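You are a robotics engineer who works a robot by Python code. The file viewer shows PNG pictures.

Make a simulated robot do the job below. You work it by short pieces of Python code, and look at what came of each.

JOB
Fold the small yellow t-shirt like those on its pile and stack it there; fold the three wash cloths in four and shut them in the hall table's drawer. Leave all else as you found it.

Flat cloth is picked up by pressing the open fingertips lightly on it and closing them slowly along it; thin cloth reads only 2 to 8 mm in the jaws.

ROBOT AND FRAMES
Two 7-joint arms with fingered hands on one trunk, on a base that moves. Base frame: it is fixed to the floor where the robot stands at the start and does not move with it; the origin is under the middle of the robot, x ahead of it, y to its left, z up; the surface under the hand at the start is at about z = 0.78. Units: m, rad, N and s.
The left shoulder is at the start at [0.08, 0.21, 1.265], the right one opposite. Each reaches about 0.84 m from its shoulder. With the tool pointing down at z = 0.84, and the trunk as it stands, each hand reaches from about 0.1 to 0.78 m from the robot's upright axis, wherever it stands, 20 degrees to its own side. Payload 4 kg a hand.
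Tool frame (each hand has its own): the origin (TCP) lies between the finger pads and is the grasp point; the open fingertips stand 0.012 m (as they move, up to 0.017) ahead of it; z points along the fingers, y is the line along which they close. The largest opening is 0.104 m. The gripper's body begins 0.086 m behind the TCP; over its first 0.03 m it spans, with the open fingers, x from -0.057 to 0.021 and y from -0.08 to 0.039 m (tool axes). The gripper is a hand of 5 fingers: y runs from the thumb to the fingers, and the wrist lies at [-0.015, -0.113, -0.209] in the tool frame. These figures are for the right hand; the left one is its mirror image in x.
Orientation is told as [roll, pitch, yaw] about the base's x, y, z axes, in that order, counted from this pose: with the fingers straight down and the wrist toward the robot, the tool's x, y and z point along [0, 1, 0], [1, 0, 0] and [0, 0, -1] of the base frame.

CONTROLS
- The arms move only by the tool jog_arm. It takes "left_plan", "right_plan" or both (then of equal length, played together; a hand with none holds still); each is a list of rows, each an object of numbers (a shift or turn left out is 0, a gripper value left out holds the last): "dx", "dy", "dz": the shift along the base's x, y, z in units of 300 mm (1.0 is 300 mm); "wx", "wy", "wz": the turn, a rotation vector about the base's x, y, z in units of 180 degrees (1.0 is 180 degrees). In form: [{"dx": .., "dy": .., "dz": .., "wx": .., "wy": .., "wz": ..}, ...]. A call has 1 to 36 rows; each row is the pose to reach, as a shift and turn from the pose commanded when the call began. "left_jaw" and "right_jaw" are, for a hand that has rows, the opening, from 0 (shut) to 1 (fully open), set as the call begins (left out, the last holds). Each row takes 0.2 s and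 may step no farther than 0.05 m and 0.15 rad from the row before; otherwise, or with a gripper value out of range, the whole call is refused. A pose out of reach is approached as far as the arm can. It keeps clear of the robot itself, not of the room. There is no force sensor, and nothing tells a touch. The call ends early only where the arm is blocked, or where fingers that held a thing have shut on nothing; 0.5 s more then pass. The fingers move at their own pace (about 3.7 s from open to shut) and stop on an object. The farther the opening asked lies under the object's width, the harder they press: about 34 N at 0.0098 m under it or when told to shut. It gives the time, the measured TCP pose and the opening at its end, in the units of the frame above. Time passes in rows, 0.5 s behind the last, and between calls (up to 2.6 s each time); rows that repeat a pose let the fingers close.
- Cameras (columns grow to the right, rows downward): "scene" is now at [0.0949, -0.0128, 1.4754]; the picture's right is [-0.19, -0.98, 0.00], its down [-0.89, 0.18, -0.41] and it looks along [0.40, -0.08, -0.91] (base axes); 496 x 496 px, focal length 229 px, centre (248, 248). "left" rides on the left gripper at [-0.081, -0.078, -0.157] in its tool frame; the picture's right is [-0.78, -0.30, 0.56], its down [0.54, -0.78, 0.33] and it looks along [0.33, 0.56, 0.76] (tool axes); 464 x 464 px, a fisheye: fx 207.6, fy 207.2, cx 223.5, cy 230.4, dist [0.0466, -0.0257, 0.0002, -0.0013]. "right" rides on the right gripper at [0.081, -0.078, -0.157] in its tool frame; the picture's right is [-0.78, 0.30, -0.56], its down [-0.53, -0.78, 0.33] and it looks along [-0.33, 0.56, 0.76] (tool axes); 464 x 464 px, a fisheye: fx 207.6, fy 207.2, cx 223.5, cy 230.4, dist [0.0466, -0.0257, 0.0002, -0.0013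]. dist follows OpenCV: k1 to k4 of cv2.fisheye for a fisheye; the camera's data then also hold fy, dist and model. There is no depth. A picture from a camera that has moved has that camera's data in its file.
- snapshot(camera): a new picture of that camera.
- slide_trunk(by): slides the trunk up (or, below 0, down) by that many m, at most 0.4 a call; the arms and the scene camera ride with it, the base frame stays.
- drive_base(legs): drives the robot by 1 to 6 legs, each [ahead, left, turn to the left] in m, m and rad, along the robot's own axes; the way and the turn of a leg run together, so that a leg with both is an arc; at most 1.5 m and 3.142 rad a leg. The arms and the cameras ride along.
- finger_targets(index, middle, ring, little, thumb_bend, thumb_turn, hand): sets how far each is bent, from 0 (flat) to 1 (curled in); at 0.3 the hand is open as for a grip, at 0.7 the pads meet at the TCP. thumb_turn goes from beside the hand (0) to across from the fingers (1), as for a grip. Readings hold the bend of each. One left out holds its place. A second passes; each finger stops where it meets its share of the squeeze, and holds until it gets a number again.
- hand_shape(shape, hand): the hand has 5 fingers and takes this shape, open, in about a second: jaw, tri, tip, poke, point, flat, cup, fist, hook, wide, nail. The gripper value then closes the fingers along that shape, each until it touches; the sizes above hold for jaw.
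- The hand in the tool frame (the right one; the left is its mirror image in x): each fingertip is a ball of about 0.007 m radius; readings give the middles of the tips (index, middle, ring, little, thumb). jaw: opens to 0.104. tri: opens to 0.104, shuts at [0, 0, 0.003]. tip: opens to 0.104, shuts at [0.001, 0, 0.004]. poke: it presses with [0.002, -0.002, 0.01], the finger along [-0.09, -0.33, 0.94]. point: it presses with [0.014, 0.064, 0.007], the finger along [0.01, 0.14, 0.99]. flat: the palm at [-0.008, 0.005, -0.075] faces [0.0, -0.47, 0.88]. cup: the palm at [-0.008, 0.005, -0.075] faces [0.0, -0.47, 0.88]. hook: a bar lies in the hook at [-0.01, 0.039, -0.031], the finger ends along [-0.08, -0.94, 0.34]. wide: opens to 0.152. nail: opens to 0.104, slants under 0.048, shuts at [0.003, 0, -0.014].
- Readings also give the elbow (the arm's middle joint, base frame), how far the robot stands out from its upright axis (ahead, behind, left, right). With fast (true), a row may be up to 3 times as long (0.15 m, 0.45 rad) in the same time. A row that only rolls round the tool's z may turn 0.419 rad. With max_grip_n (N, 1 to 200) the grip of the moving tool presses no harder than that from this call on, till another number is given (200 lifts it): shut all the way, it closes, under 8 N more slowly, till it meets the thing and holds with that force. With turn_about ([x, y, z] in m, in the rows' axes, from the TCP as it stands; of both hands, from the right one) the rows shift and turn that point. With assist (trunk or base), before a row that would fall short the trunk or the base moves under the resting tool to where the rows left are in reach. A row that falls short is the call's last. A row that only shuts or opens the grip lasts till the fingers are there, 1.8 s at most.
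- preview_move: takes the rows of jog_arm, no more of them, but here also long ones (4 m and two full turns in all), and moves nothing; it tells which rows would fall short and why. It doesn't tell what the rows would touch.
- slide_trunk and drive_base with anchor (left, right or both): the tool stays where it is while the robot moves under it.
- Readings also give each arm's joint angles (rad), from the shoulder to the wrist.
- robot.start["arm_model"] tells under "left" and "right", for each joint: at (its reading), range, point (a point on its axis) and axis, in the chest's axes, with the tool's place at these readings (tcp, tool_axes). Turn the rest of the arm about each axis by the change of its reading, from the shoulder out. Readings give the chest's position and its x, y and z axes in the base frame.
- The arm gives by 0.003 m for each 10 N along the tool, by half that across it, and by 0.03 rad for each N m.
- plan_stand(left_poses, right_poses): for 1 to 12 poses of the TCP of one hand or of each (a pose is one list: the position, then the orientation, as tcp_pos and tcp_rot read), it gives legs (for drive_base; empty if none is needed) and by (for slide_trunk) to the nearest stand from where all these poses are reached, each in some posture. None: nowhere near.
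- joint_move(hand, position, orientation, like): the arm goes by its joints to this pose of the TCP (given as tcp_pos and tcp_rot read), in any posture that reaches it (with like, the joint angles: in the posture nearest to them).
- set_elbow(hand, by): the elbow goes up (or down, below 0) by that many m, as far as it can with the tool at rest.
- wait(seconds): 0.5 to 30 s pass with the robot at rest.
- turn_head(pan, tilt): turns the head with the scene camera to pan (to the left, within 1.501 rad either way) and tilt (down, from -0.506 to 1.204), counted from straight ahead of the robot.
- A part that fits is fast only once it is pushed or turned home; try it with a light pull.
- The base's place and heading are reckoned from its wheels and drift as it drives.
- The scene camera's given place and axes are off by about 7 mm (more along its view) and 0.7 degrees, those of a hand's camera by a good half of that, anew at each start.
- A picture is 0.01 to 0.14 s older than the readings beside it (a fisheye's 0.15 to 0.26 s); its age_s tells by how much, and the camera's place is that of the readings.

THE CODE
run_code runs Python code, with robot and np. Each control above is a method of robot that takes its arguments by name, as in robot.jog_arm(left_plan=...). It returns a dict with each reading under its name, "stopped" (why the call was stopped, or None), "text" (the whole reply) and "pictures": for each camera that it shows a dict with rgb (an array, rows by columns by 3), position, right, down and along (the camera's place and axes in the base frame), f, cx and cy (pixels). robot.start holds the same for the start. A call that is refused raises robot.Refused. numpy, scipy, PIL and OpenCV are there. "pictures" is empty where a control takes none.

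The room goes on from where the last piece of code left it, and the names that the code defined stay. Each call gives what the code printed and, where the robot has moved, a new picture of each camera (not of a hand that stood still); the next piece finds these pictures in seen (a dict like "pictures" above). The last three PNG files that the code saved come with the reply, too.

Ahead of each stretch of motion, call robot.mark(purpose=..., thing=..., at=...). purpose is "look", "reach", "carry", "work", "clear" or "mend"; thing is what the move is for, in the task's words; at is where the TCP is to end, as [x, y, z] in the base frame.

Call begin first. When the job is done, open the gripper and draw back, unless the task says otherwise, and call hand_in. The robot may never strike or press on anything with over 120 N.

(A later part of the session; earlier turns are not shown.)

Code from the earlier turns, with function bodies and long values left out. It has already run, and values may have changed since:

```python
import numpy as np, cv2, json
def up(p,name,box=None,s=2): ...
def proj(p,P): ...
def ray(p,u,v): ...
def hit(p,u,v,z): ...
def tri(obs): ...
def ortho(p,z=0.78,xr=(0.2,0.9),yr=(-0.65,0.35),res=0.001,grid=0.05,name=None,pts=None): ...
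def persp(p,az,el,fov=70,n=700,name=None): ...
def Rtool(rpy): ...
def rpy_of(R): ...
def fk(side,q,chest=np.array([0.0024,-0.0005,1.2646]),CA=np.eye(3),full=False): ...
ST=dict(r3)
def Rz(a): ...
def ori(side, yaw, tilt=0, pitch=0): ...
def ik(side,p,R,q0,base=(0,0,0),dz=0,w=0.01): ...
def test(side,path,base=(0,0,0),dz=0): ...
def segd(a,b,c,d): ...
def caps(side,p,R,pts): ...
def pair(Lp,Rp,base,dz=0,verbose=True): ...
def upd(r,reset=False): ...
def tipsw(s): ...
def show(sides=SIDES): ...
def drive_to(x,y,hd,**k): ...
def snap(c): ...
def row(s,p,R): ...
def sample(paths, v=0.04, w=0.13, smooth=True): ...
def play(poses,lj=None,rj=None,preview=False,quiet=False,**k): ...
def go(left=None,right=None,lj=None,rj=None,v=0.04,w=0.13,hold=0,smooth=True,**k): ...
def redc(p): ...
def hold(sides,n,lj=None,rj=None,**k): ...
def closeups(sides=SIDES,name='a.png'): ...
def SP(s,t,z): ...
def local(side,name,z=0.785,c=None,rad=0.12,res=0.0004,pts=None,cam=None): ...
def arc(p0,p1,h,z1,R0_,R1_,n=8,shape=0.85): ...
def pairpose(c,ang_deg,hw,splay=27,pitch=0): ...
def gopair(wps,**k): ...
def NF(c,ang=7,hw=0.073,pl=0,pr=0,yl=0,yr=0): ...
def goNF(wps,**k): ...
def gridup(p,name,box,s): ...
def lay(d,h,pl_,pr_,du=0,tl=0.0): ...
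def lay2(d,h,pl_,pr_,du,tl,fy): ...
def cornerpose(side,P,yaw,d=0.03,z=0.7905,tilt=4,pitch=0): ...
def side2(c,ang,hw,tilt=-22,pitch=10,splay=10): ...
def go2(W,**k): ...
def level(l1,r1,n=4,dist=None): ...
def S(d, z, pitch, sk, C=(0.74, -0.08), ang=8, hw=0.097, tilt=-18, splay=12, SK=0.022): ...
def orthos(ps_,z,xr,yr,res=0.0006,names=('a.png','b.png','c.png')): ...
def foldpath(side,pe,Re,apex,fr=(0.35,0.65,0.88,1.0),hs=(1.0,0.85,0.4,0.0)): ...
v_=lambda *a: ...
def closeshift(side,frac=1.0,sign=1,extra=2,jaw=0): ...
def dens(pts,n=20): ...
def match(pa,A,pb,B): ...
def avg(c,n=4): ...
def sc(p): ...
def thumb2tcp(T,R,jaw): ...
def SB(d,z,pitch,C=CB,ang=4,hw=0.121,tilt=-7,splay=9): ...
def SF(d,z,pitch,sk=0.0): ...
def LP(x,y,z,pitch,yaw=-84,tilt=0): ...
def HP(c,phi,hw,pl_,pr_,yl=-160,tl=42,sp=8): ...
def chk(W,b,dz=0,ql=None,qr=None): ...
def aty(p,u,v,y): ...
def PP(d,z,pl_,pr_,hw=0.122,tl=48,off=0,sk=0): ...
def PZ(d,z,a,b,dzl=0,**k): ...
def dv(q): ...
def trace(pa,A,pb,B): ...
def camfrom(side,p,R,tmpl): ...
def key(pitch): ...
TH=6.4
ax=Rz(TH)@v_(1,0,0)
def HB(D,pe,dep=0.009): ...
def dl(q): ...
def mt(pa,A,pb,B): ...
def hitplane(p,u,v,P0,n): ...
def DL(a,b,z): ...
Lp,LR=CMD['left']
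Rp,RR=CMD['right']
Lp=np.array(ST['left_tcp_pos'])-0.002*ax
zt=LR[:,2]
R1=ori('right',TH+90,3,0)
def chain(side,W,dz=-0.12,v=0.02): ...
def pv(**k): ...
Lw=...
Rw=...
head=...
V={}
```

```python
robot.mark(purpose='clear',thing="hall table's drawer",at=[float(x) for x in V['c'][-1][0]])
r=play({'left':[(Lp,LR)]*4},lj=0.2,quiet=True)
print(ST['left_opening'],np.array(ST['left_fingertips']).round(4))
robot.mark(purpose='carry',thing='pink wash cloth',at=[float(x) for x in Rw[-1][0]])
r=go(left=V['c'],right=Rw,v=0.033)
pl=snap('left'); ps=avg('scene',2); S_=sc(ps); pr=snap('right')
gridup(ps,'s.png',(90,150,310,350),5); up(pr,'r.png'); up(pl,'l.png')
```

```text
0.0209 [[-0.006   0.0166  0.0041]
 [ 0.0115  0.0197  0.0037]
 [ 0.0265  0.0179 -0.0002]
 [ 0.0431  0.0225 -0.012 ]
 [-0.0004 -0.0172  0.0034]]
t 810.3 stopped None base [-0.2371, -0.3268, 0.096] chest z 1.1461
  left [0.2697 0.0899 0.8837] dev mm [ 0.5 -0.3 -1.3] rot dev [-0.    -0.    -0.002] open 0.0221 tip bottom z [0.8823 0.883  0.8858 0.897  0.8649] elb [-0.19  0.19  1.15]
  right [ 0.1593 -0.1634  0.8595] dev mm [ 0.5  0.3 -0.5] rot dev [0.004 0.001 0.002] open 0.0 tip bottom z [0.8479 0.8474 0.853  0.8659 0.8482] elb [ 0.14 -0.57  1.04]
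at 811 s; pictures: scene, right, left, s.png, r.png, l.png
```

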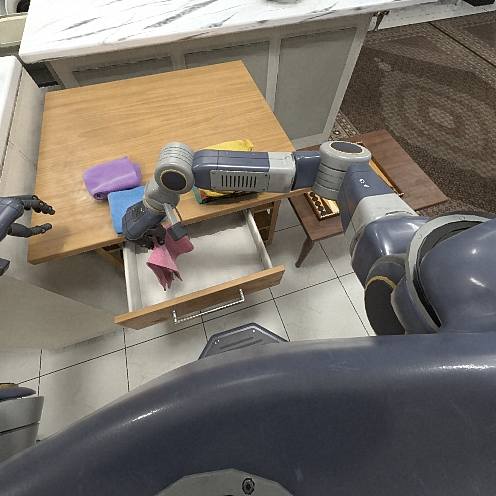

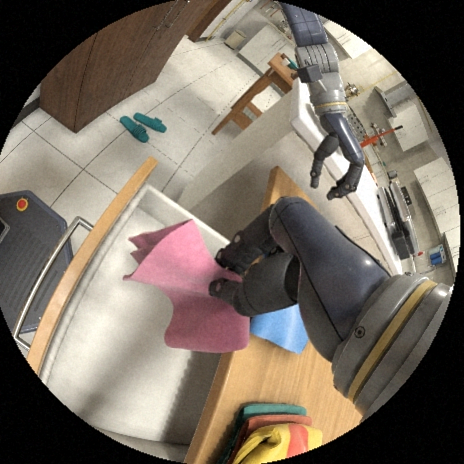

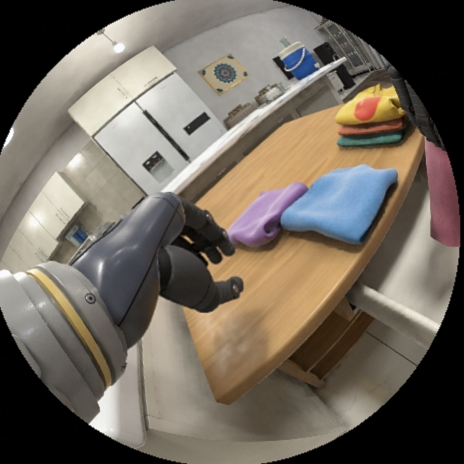

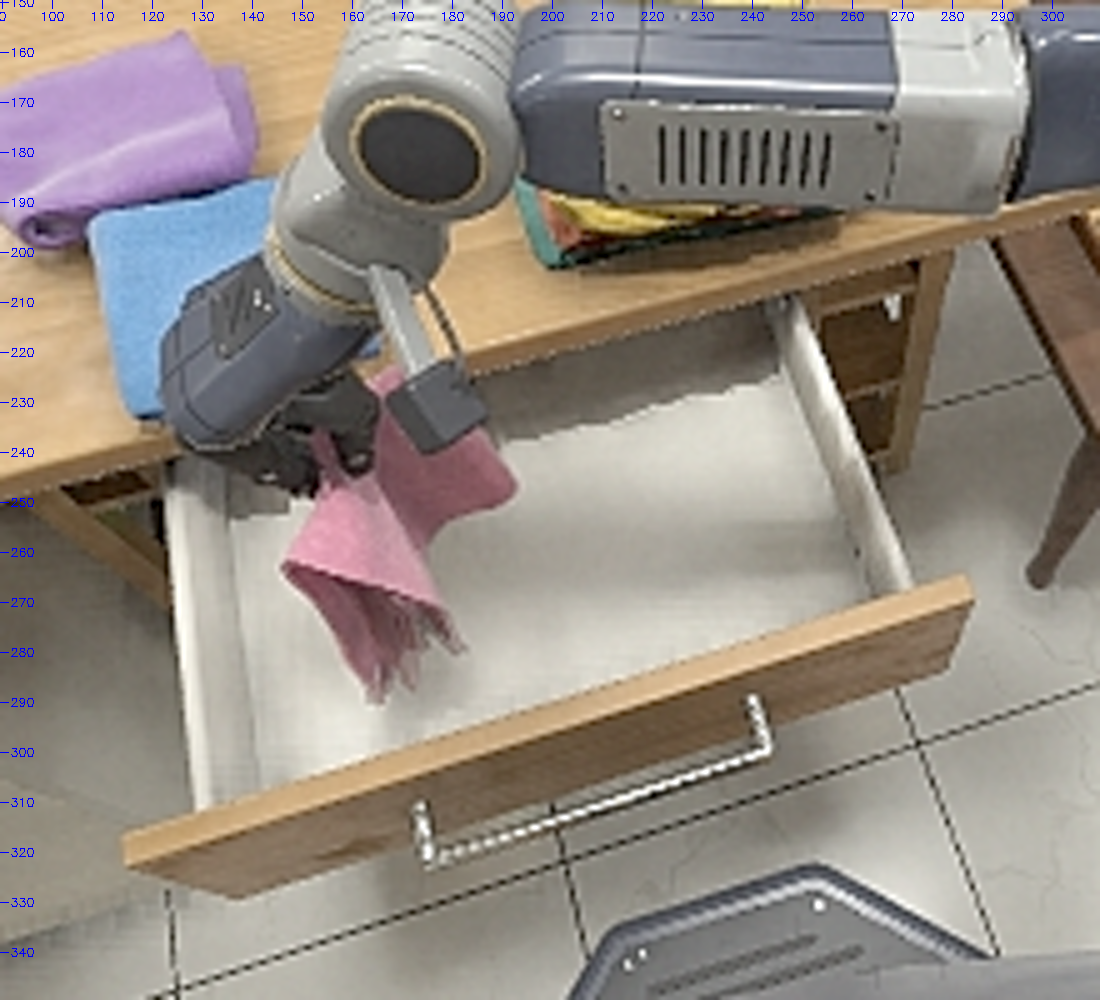

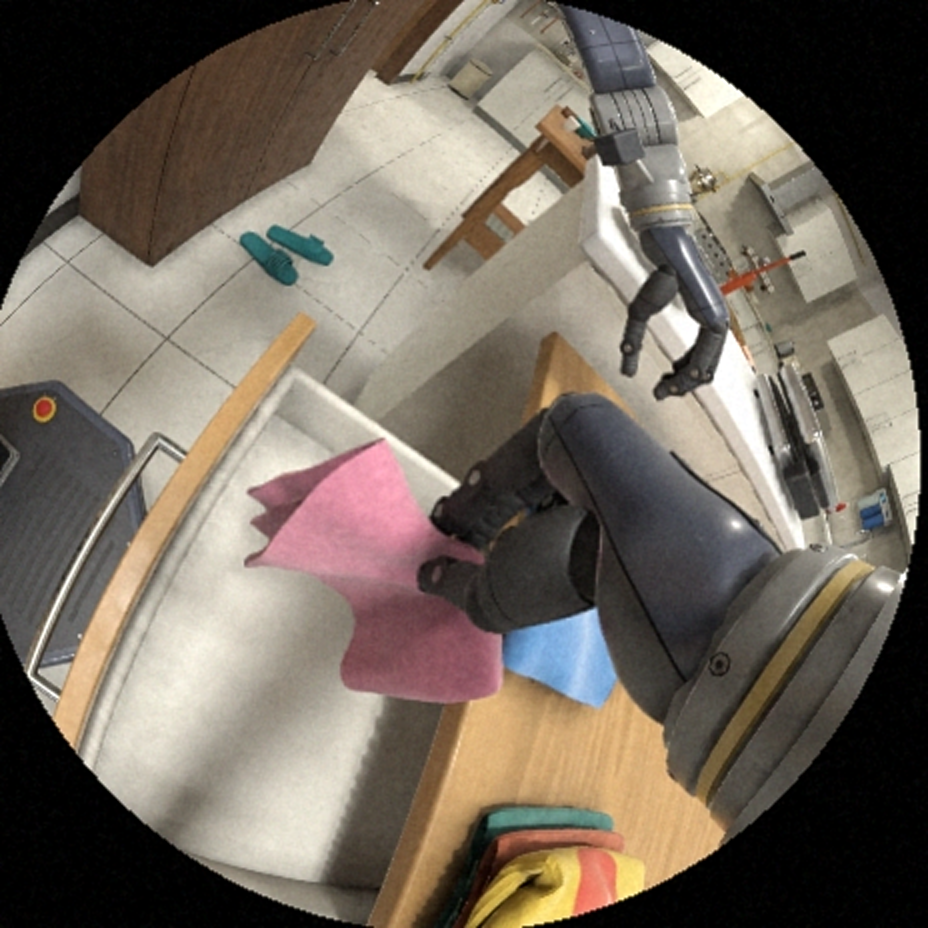

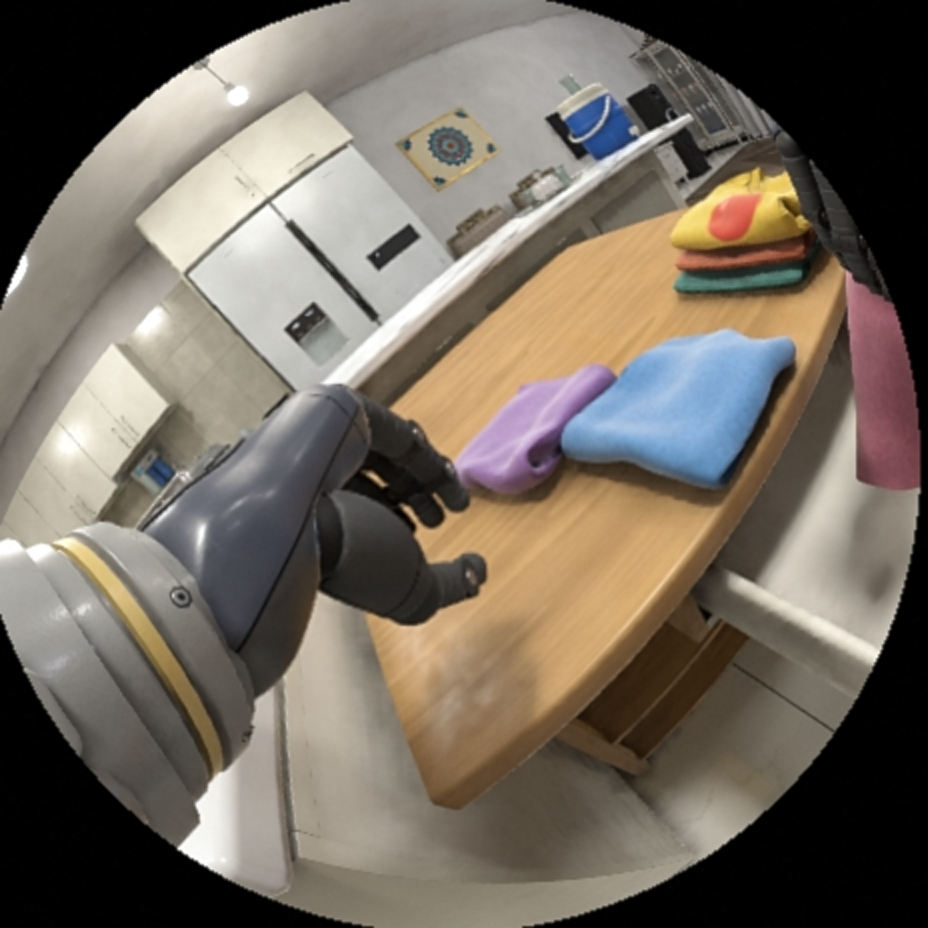

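```python
T=np.array(ST['right_tcp_pos']); print('tcp',dl(T))
for nm,a,b in [('fold near',(192,219),(146.5,263)),('f-side near',(124,246),(164,290)),('mid',(126,260),(172,287)),('t-side near',(123,282),(183,280)),('valley',(176,311),(175.5,259)),('t-side far',(172,343),(193,248)),('far edge',(210,350),(186,236)),('fold far',(249,343),(166,224))]:
    X,e=tri([(pr,*a),(S_,*b)]); print(nm,dl(X)-dl(T),e)
for z in (0.70,0.71,0.72,0.73): print(z,dl(hit(pl,429,240,z))-dl(T))
for a in (-0.07,-0.06,-0.05): print(a,dl(hitplane(pl,429,240,DL(a,0,0),ax))-dl(T))
print('front inner',dl(hit(pr,157,162,0.748)),dl(hit(pr,38,370,0.748)),dl(hit(pr,90,270,0.748)))
gridup(pr,'r.png',(100,200,270,365),6)
gridup(ps,'s.png',(135,210,205,300),10)
```

```text
tcp [-0.117  0.08   0.86 ]
fold near [-0.051  0.018  0.008] [0.0012, 0.0012]
f-side near [-0.08   0.015 -0.12 ] [0.0069, 0.0069]
mid [-0.068  0.002 -0.144] [0.0027, 0.0027]
t-side near [-0.057 -0.03  -0.141] [0.0004, 0.0004]
valley [ 0.068 -0.009 -0.235] [0.007, 0.007]
t-side far [ 0.059 -0.077 -0.176] [0.0021, 0.0021]
far edge [ 0.011 -0.077 -0.009] [0.0089, 0.0089]
fold far [-0.002 -0.059  0.062] [0.0057, 0.0057]
0.7 [ 0.061  0.009 -0.16 ]
0.71 [ 0.058  0.017 -0.15 ]
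0.72 [ 0.055  0.025 -0.14 ]
0.73 [ 0.052  0.033 -0.13 ]
-0.07 [ 0.047  0.045 -0.115]
-0.06 [ 0.057  0.02  -0.147]
-0.05 [ 0.067 -0.005 -0.178]
front inner [-0.231  0.23   0.748] [-0.225 -0.105  0.748] [-0.219  0.036  0.748]
at 811 s; pictures: r.png, s.png
```

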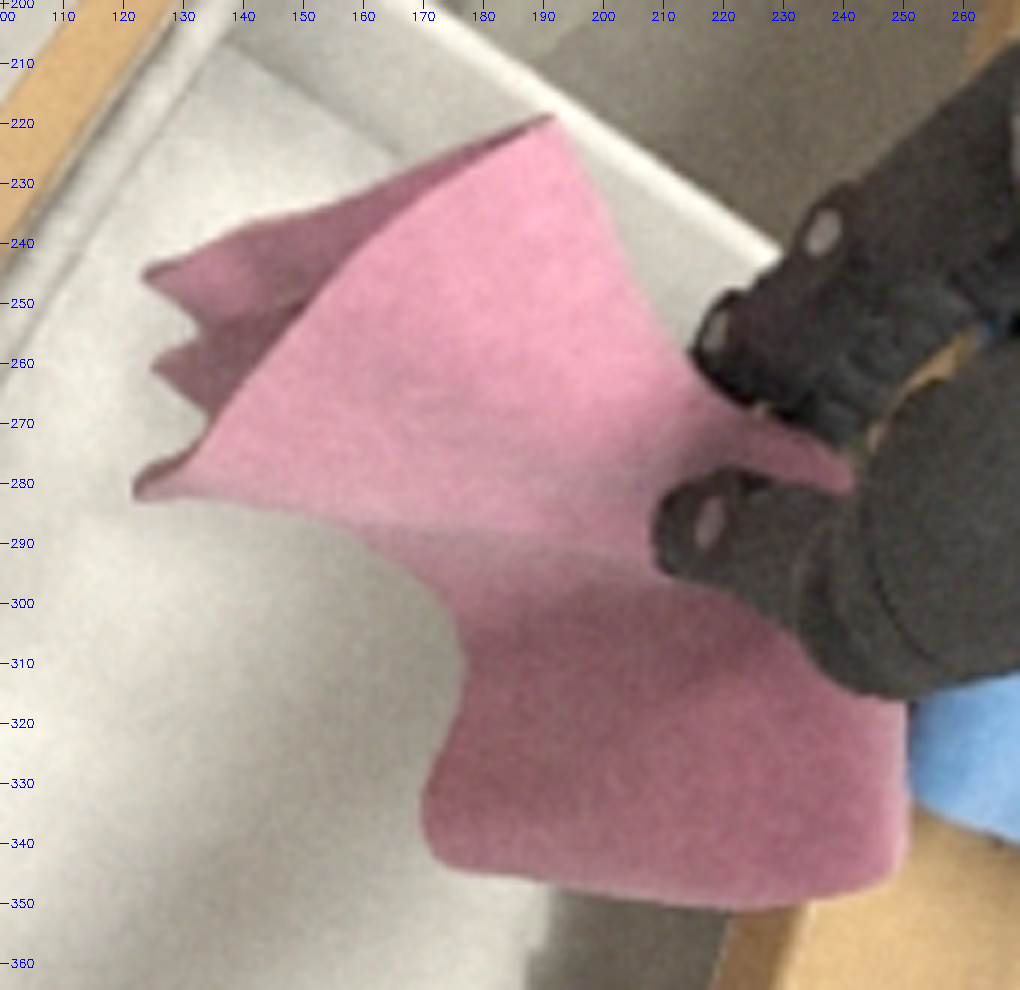

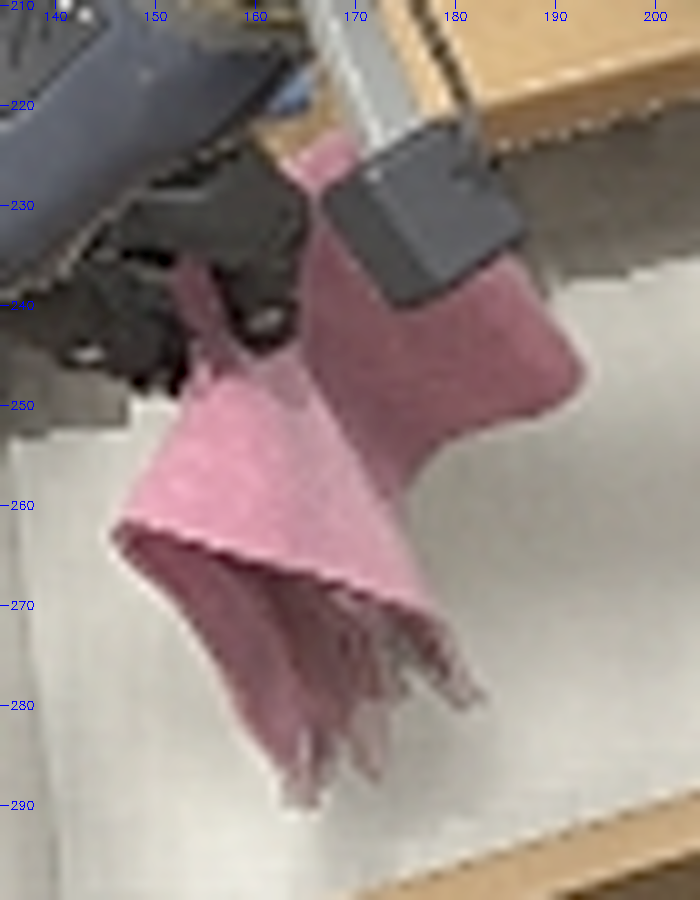

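```python
for z in (0.635,0.645,0.655):
    print(z,'left edge',dl(hit(pr,140,208.5,z)),dl(hit(pr,165,226,z)),'right edge',dl(hit(pr,130,438,z)),dl(hit(pr,170,442,z)))
up(pr,'r.png',(20,340,220,464),5)
ZF=0.647
def RP(a,b,h,pitch,yaw=0,tilt=3): return (DL(a,b,ZF+h),ori('right',TH+90+yaw,tilt,pitch))
Wpre=[RP(-0.118,-0.02,0.205,0,yaw=3),RP(-0.120,-0.09,0.178,-3,yaw=6)]
Wl=[RP(-0.120,-0.088,0.155,-8,yaw=6),RP(-0.118,-0.066,0.120,-15,yaw=6),RP(-0.115,-0.03,0.087,-24,yaw=6),RP(-0.111,0.017,0.06,-32,yaw=6),RP(-0.107,0.07,0.042,-38,yaw=6)]
pv(right=Wpre+Wl)
chain('right',Wpre+Wl,v=0.03)
```

```text
0.635 left edge [-0.208  0.204  0.635] [-0.146  0.204  0.635] right edge [-0.044 -0.216  0.635] [ 0.039 -0.208  0.635]
0.645 left edge [-0.208  0.199  0.645] [-0.148  0.199  0.645] right edge [-0.048 -0.21   0.645] [ 0.032 -0.203  0.645]
0.655 left edge [-0.208  0.193  0.655] [-0.149  0.193  0.655] right edge [-0.052 -0.204  0.655] [ 0.026 -0.197  0.655]
12 every row is in reach
0 [-0.118  0.051  0.859] [ 0.28  1.2  -1.48  1.56  1.4  -1.04 -0.42] 0.0 0.0
3 [-0.118 -0.036  0.849] [ 0.57  1.16 -1.52  1.67  1.49 -1.11 -0.65] 0.0 0.0
6 [-0.12  -0.088  0.802] [ 0.65  1.14 -1.63  1.66  1.43 -1.14 -0.75] 0.0 0.0
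9 [-0.115 -0.034  0.737] [ 0.25  1.13 -1.7   1.41  1.22 -1.15 -0.49] 0.0 0.0
12 [-0.109  0.042  0.697] [-0.24  1.14 -1.66  0.95  1.23 -1.2  -0.42] 0.0 0.0
13 [-0.107  0.07   0.689] [-0.41  1.15 -1.63  0.74  1.26 -1.21 -0.46] 0.0 0.0
at 814 s; pictures: scene, r.png
```

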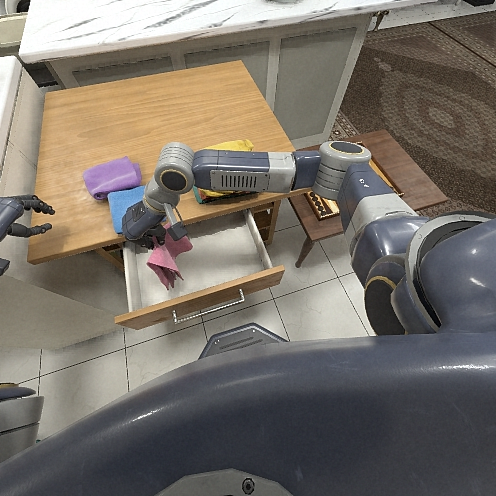

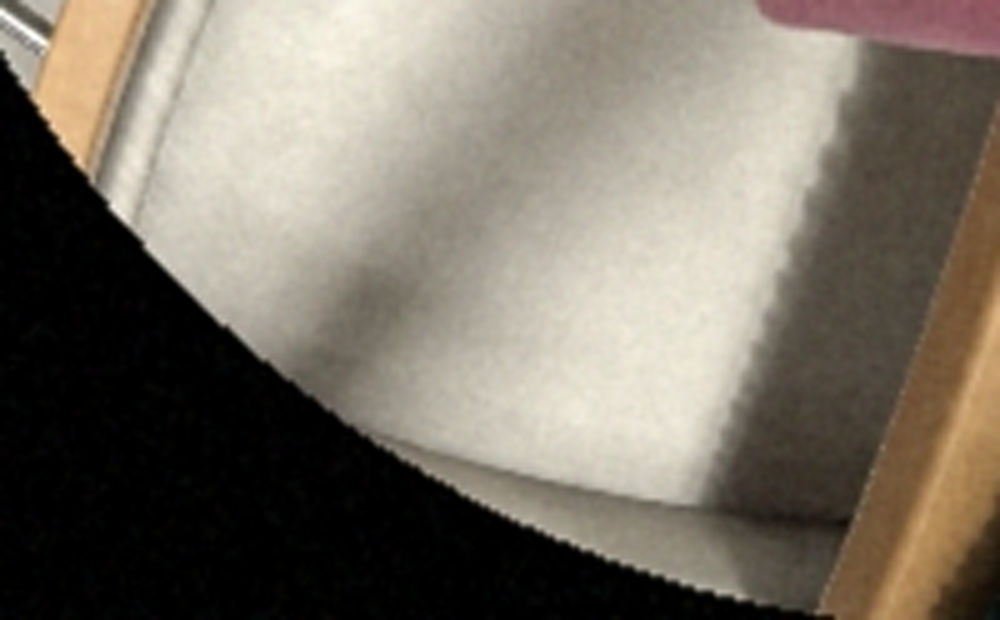

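```python
ZF=0.645
Wpre=[RP(-0.116,-0.02,0.205,0,yaw=2),RP(-0.116,-0.088,0.18,-3,yaw=4)]
Wl=[RP(-0.116,-0.088,0.153,-8,yaw=4),RP(-0.115,-0.062,0.122,-15,yaw=4),RP(-0.113,-0.024,0.09,-24,yaw=4),RP(-0.110,0.022,0.062,-32,yaw=4),RP(-0.107,0.075,0.043,-38,yaw=4)]
robot.mark(purpose='carry',thing='pink wash cloth',at=[float(x) for x in Wl[-1][0]])
r=go(right=Wpre+Wl[:3],v=[0.035,0.03,0.02,0.022,0.024])
pl=snap('left'); ps=avg('scene',2); S_=sc(ps); pr=snap('right')
gridup(ps,'s.png',(110,190,290,330),6); up(pr,'r.png')
```

```text
t 816.7 stopped None base [-0.2371, -0.3268, 0.096] chest z 1.1453
  right [ 0.1759 -0.2653  0.7351] dev mm [0.5 1.1 0.1] rot dev [-0.    -0.002  0.002] open 0.0 tip bottom z [0.7224 0.7223 0.7296 0.7402 0.731 ] elb [ 0.13 -0.58  1.02]
at 817 s; pictures: scene, right, s.png, r.png
```

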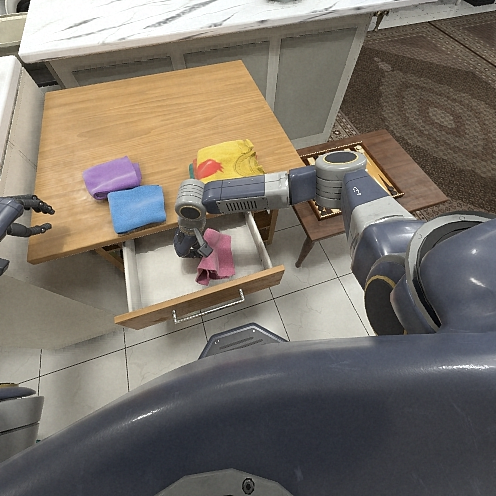

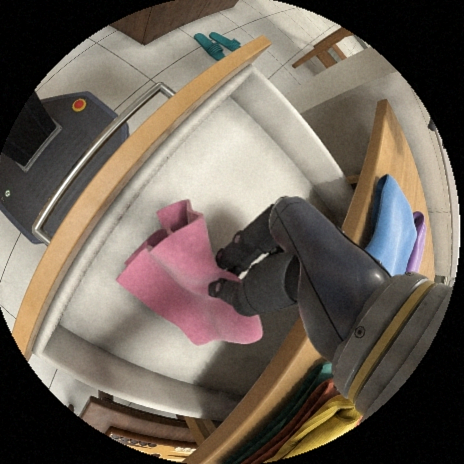

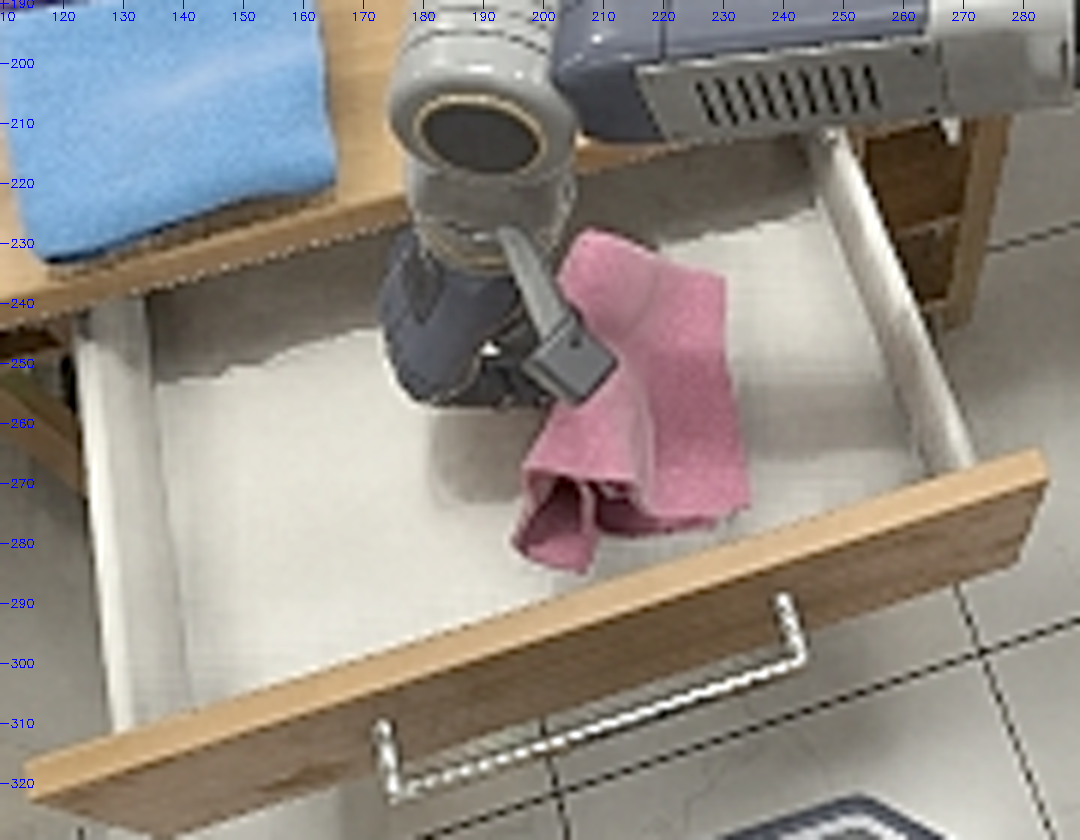

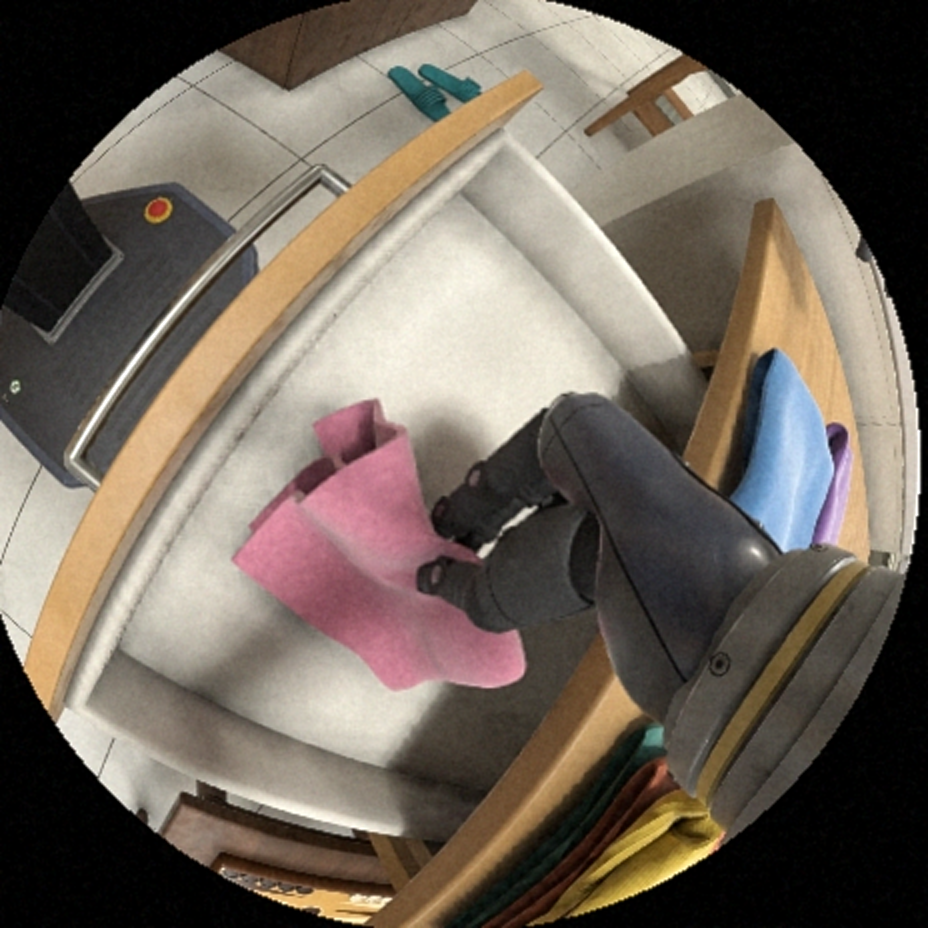

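```python
Wl2=[RP(-0.110,0.025,0.068,-31,yaw=4),RP(-0.107,0.08,0.045,-38,yaw=4)]
r=go(right=Wl2,v=0.024)
pl=snap('left'); ps=avg('scene',2); S_=sc(ps); pr=snap('right')
gridup(ps,'s.png',(110,190,290,330),6); up(pr,'r.png',(80,150,320,390),4)
```

```text
t 818.9 stopped None base [-0.2371, -0.3268, 0.096] chest z 1.1452
  right [ 0.171  -0.163   0.6896] dev mm [ 1.3 -0.6 -0.4] rot dev [-0.001 -0.001  0.004] open 0.0 tip bottom z [0.6775 0.6768 0.6841 0.6931 0.6893] elb [ 0.11 -0.4   1.02]
at 819 s; pictures: scene, right, s.png, r.png
```

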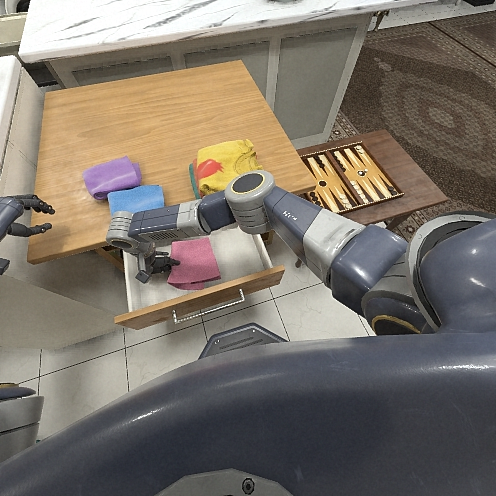

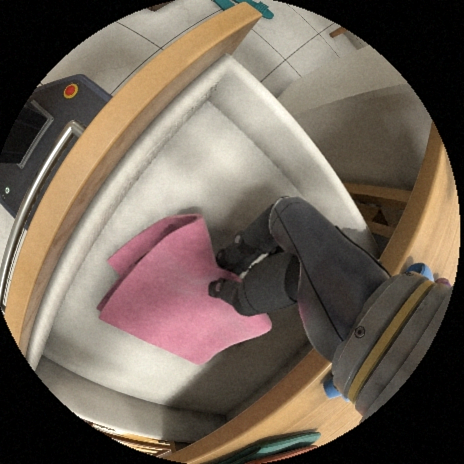

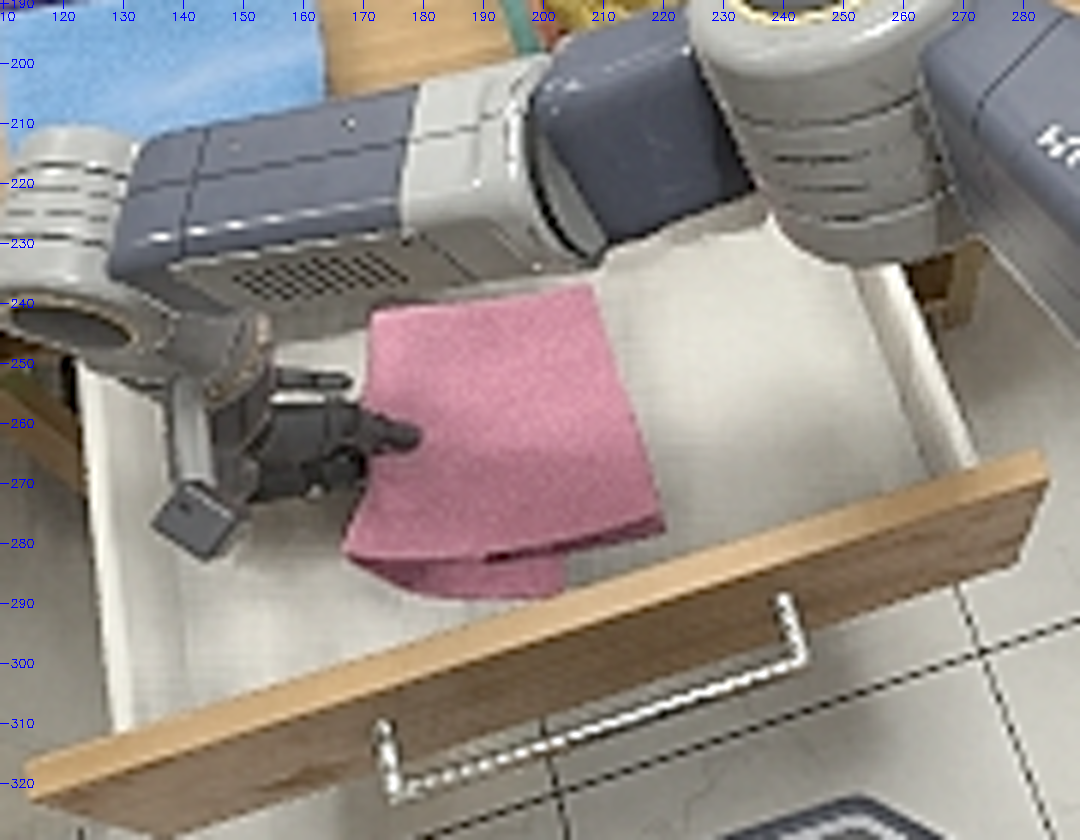

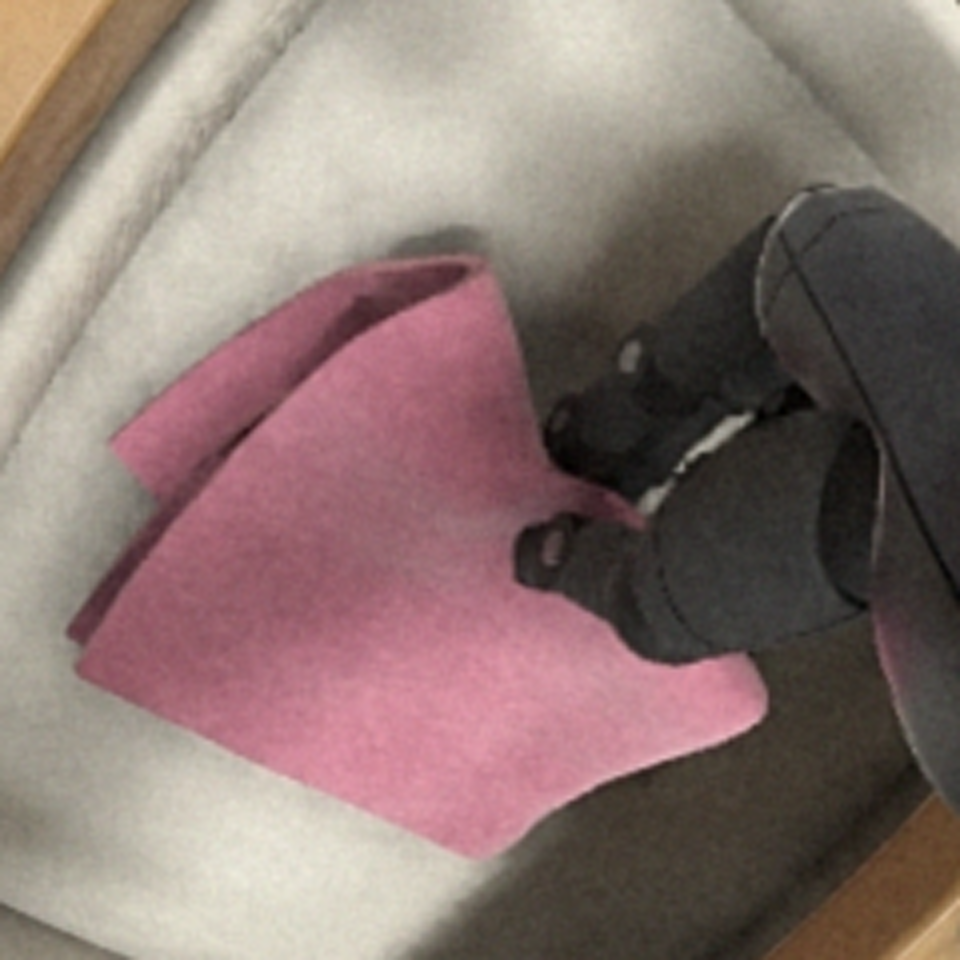

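```python
for nm,a,b in [('fold near',(202,215.5),(167,281)),('bottom corner',(107.5,260),(203.5,288)),('2nd',(96.5,308),(220.5,278)),('top near',(99,317),(219.5,275)),('top far',(200,364),(208,237.3)),('fold far',(271,324),(171.5,242))]:
    X,e=tri([(pr,*a),(S_,*b)]); print(nm,dl(X),e,dl(hit(pr,*a,0.652)))
print(dl(ST['right_tcp_pos']))
```

```text
fold near [-0.149  0.105  0.683] [0.0017, 0.0017] [-0.142  0.105  0.652]
bottom corner [-0.192  0.006  0.646] [0.0007, 0.0007] [-0.193  0.009  0.652]
2nd [-0.175 -0.055  0.647] [0.0009, 0.0009] [-0.175 -0.052  0.652]
top near [-0.169 -0.055  0.66 ] [0.001, 0.001] [-0.166 -0.062  0.652]
top far [-0.026 -0.052  0.668] [0.001, 0.001] [-0.01  -0.065  0.652]
fold far [-0.034  0.063  0.714] [0.0009, 0.0009] [0.038 0.044 0.652]
[-0.106  0.079  0.69 ]
at 819 s; pictures: none, as the robot has not moved
```

```python
Wu=[RP(-0.108,0.092,0.09,-25,yaw=4),RP(-0.11,0.10,0.145,0,yaw=5),RP(-0.112,0.085,0.178,30,yaw=8)]
pv(right=Wu)
robot.mark(purpose='mend',thing='pink wash cloth',at=[float(x) for x in DL(-0.11,-0.07,0.69)])
r=go(right=Wu,v=0.028)
pl=snap('left'); ps=avg('scene',2); S_=sc(ps); pr=snap('right')
gridup(ps,'s.png',(110,190,290,330),6); gridup(pr,'r.png',(80,150,320,390),4)
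```

```text
10 every row is in reach
t 821.5 stopped None base [-0.2371, -0.3268, 0.096] chest z 1.1456
  right [ 0.1652 -0.1577  0.8226] dev mm [ 1.   0.3 -0.4] rot dev [-0.001  0.001  0.   ] open 0.0 tip bottom z [0.814  0.8131 0.8159 0.8278 0.807 ] elb [ 0.06 -0.6   0.93]
at 822 s; pictures: scene, right, s.png, r.png
```

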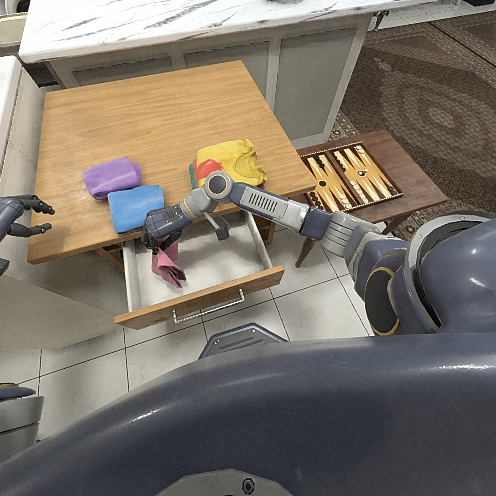

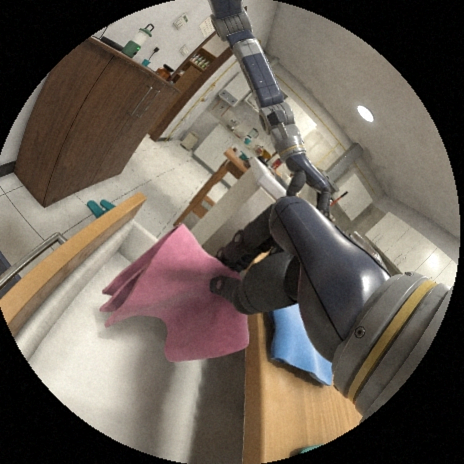

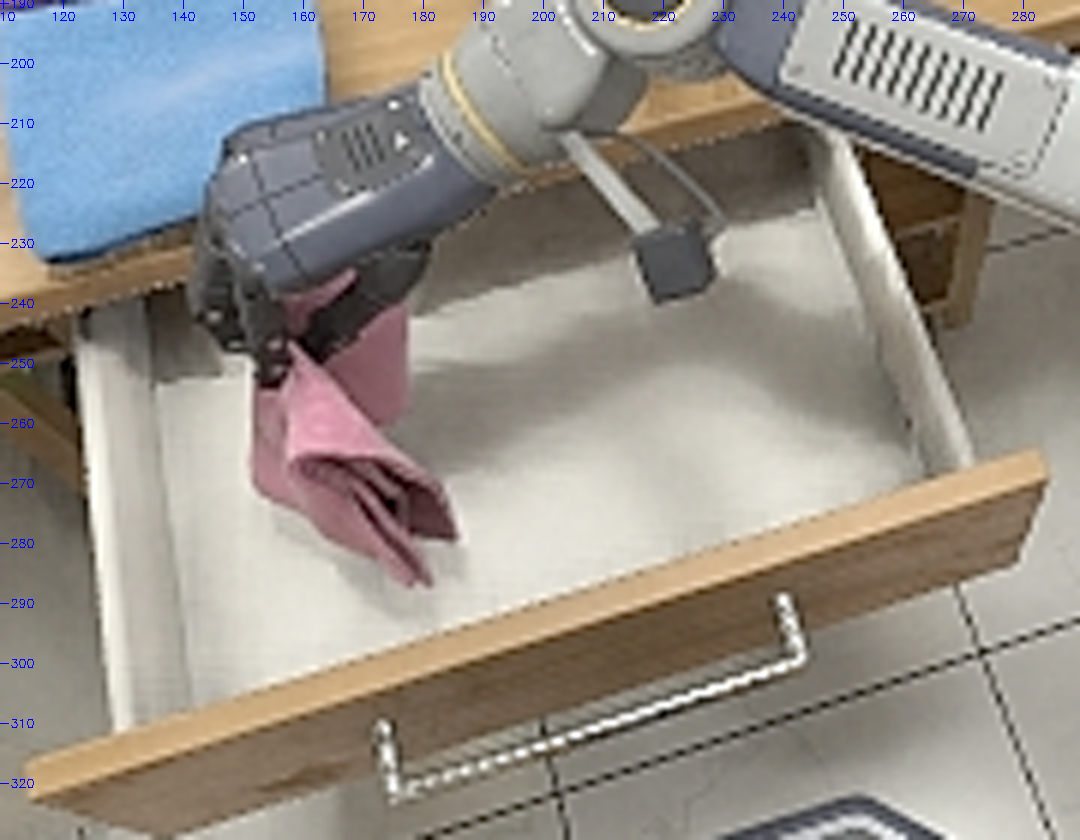

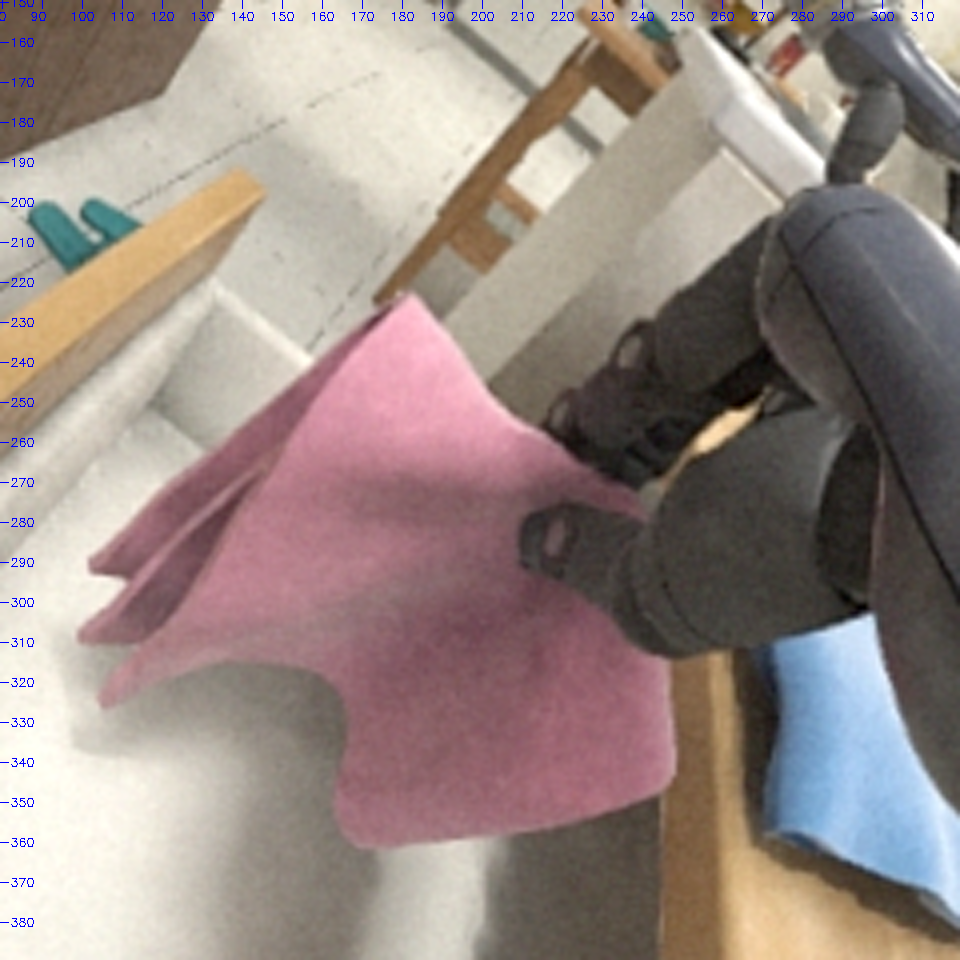

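```python
T=np.array(ST['right_tcp_pos']); print('tcp',dl(T))
for nm,a,b in [('fold near',(182,223),(157.5,266.5)),('f outer near',(102,291),(178.5,286.7)),('f inner near',(99,309),(181.5,287)),('t near',(105,326),(185.7,279.7)),('t far',(168,358),(177,258)),('fold far',(247,345),(168,235))]:
    X,e=tri([(pr,*a),(S_,*b)]); print(nm,dl(X)-dl(T),e)
up(pl,'l.png',(380,120,464,330),4)
```

```text
tcp [-0.111  0.085  0.823]
fold near [-0.056 -0.001  0.009] [0.0007, 0.0007]
f outer near [-0.076 -0.017 -0.114] [0.0, 0.0]
f inner near [-0.067 -0.019 -0.147] [0.0002, 0.0002]
t near [-0.05  -0.037 -0.141] [0.0001, 0.0001]
t far [ 0.041 -0.021 -0.156] [0.0019, 0.0019]
fold far [ 0.063 -0.033 -0.037] [0.0057, 0.0057]
at 822 s; pictures: l.png
```

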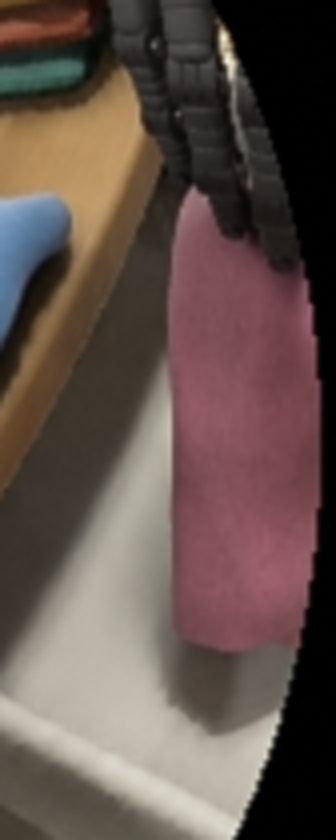

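```python
Wl=[RP(-0.112,0.082,0.150,33,yaw=6),RP(-0.112,0.055,0.124,33,yaw=5),RP(-0.111,0.015,0.094,32,yaw=4),RP(-0.109,-0.033,0.066,31,yaw=3),RP(-0.107,-0.082,0.044,30,yaw=3)]
pv(right=Wl)
robot.mark(purpose='carry',thing='pink wash cloth',at=[float(x) for x in Wl[-1][0]])
r=go(right=Wl[:3],v=0.022)
pl=snap('left'); ps=avg('scene',2); S_=sc(ps); pr=snap('right')
gridup(ps,'s.png',(110,190,290,330),6); gridup(pr,'r.png',(80,150,320,390),4)
```

```text
7 every row is in reach
t 824.4 stopped None base [-0.2371, -0.3268, 0.096] chest z 1.1452
  right [ 0.1738 -0.2277  0.7382] dev mm [ 0.8 -0.2 -0.8] rot dev [-0.     0.002  0.   ] open 0.0 tip bottom z [0.7298 0.729  0.7316 0.7432 0.7227] elb [-0.01 -0.62  0.89]
at 825 s; pictures: scene, right, s.png, r.png
```

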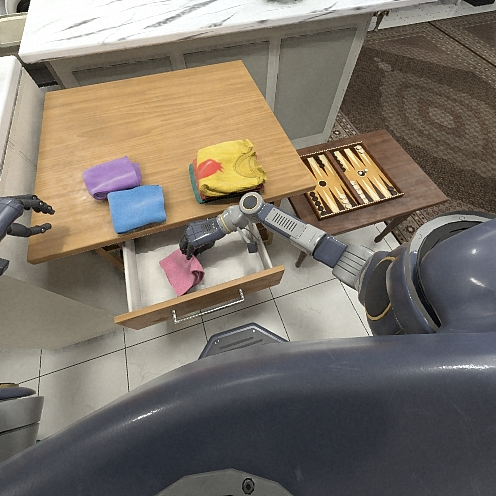

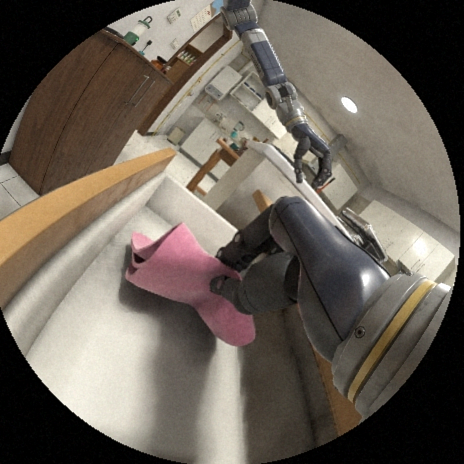

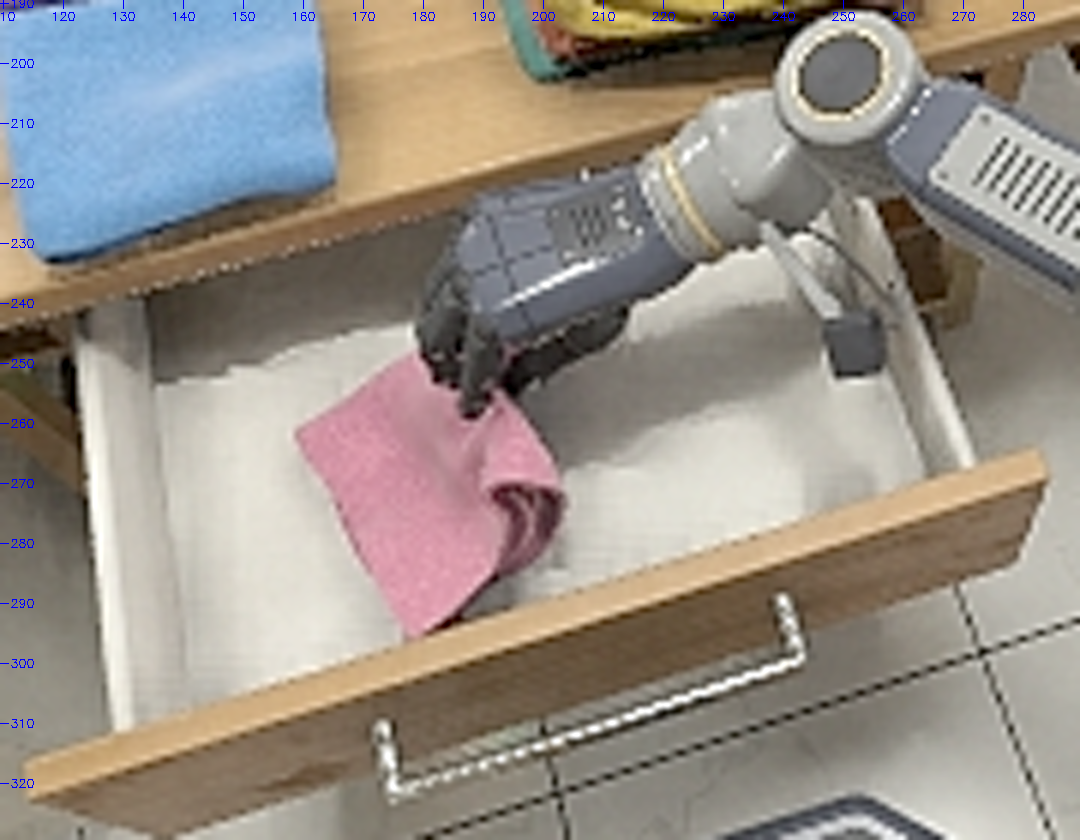

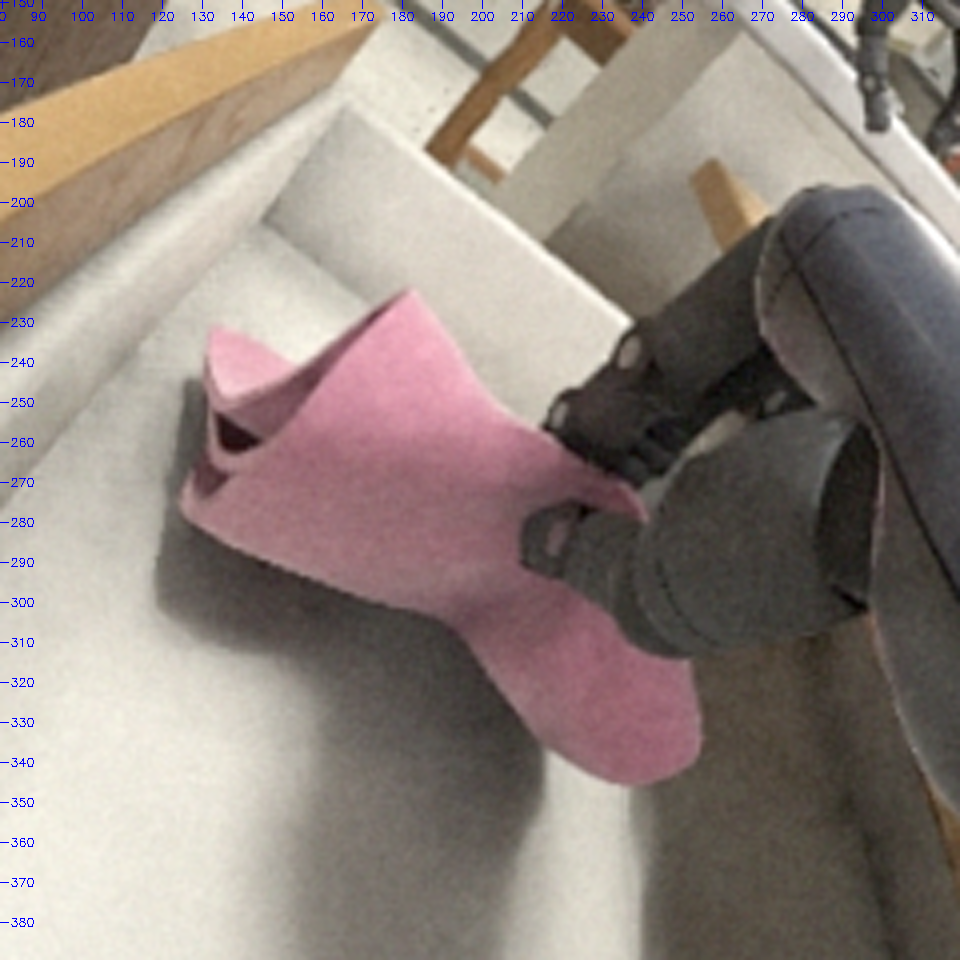

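```python
r=go(right=Wl[3:],v=0.022)
pl=snap('left'); ps=avg('scene',3); S_=sc(ps); pr=snap('right')
gridup(ps,'s.png',(150,210,270,310),9); gridup(pr,'r.png',(110,170,290,360),5)
```

```text
t 825.9 stopped None base [-0.2371, -0.3268, 0.096] chest z 1.1452
  right [ 0.1879 -0.3238  0.6885] dev mm [ 0.1 -0.4 -0.5] rot dev [0.003 0.005 0.   ] open 0.0 tip bottom z [0.6799 0.679  0.6818 0.6936 0.6733] elb [-0.04 -0.64  0.89]
at 826 s; pictures: scene, right, s.png, r.png
```

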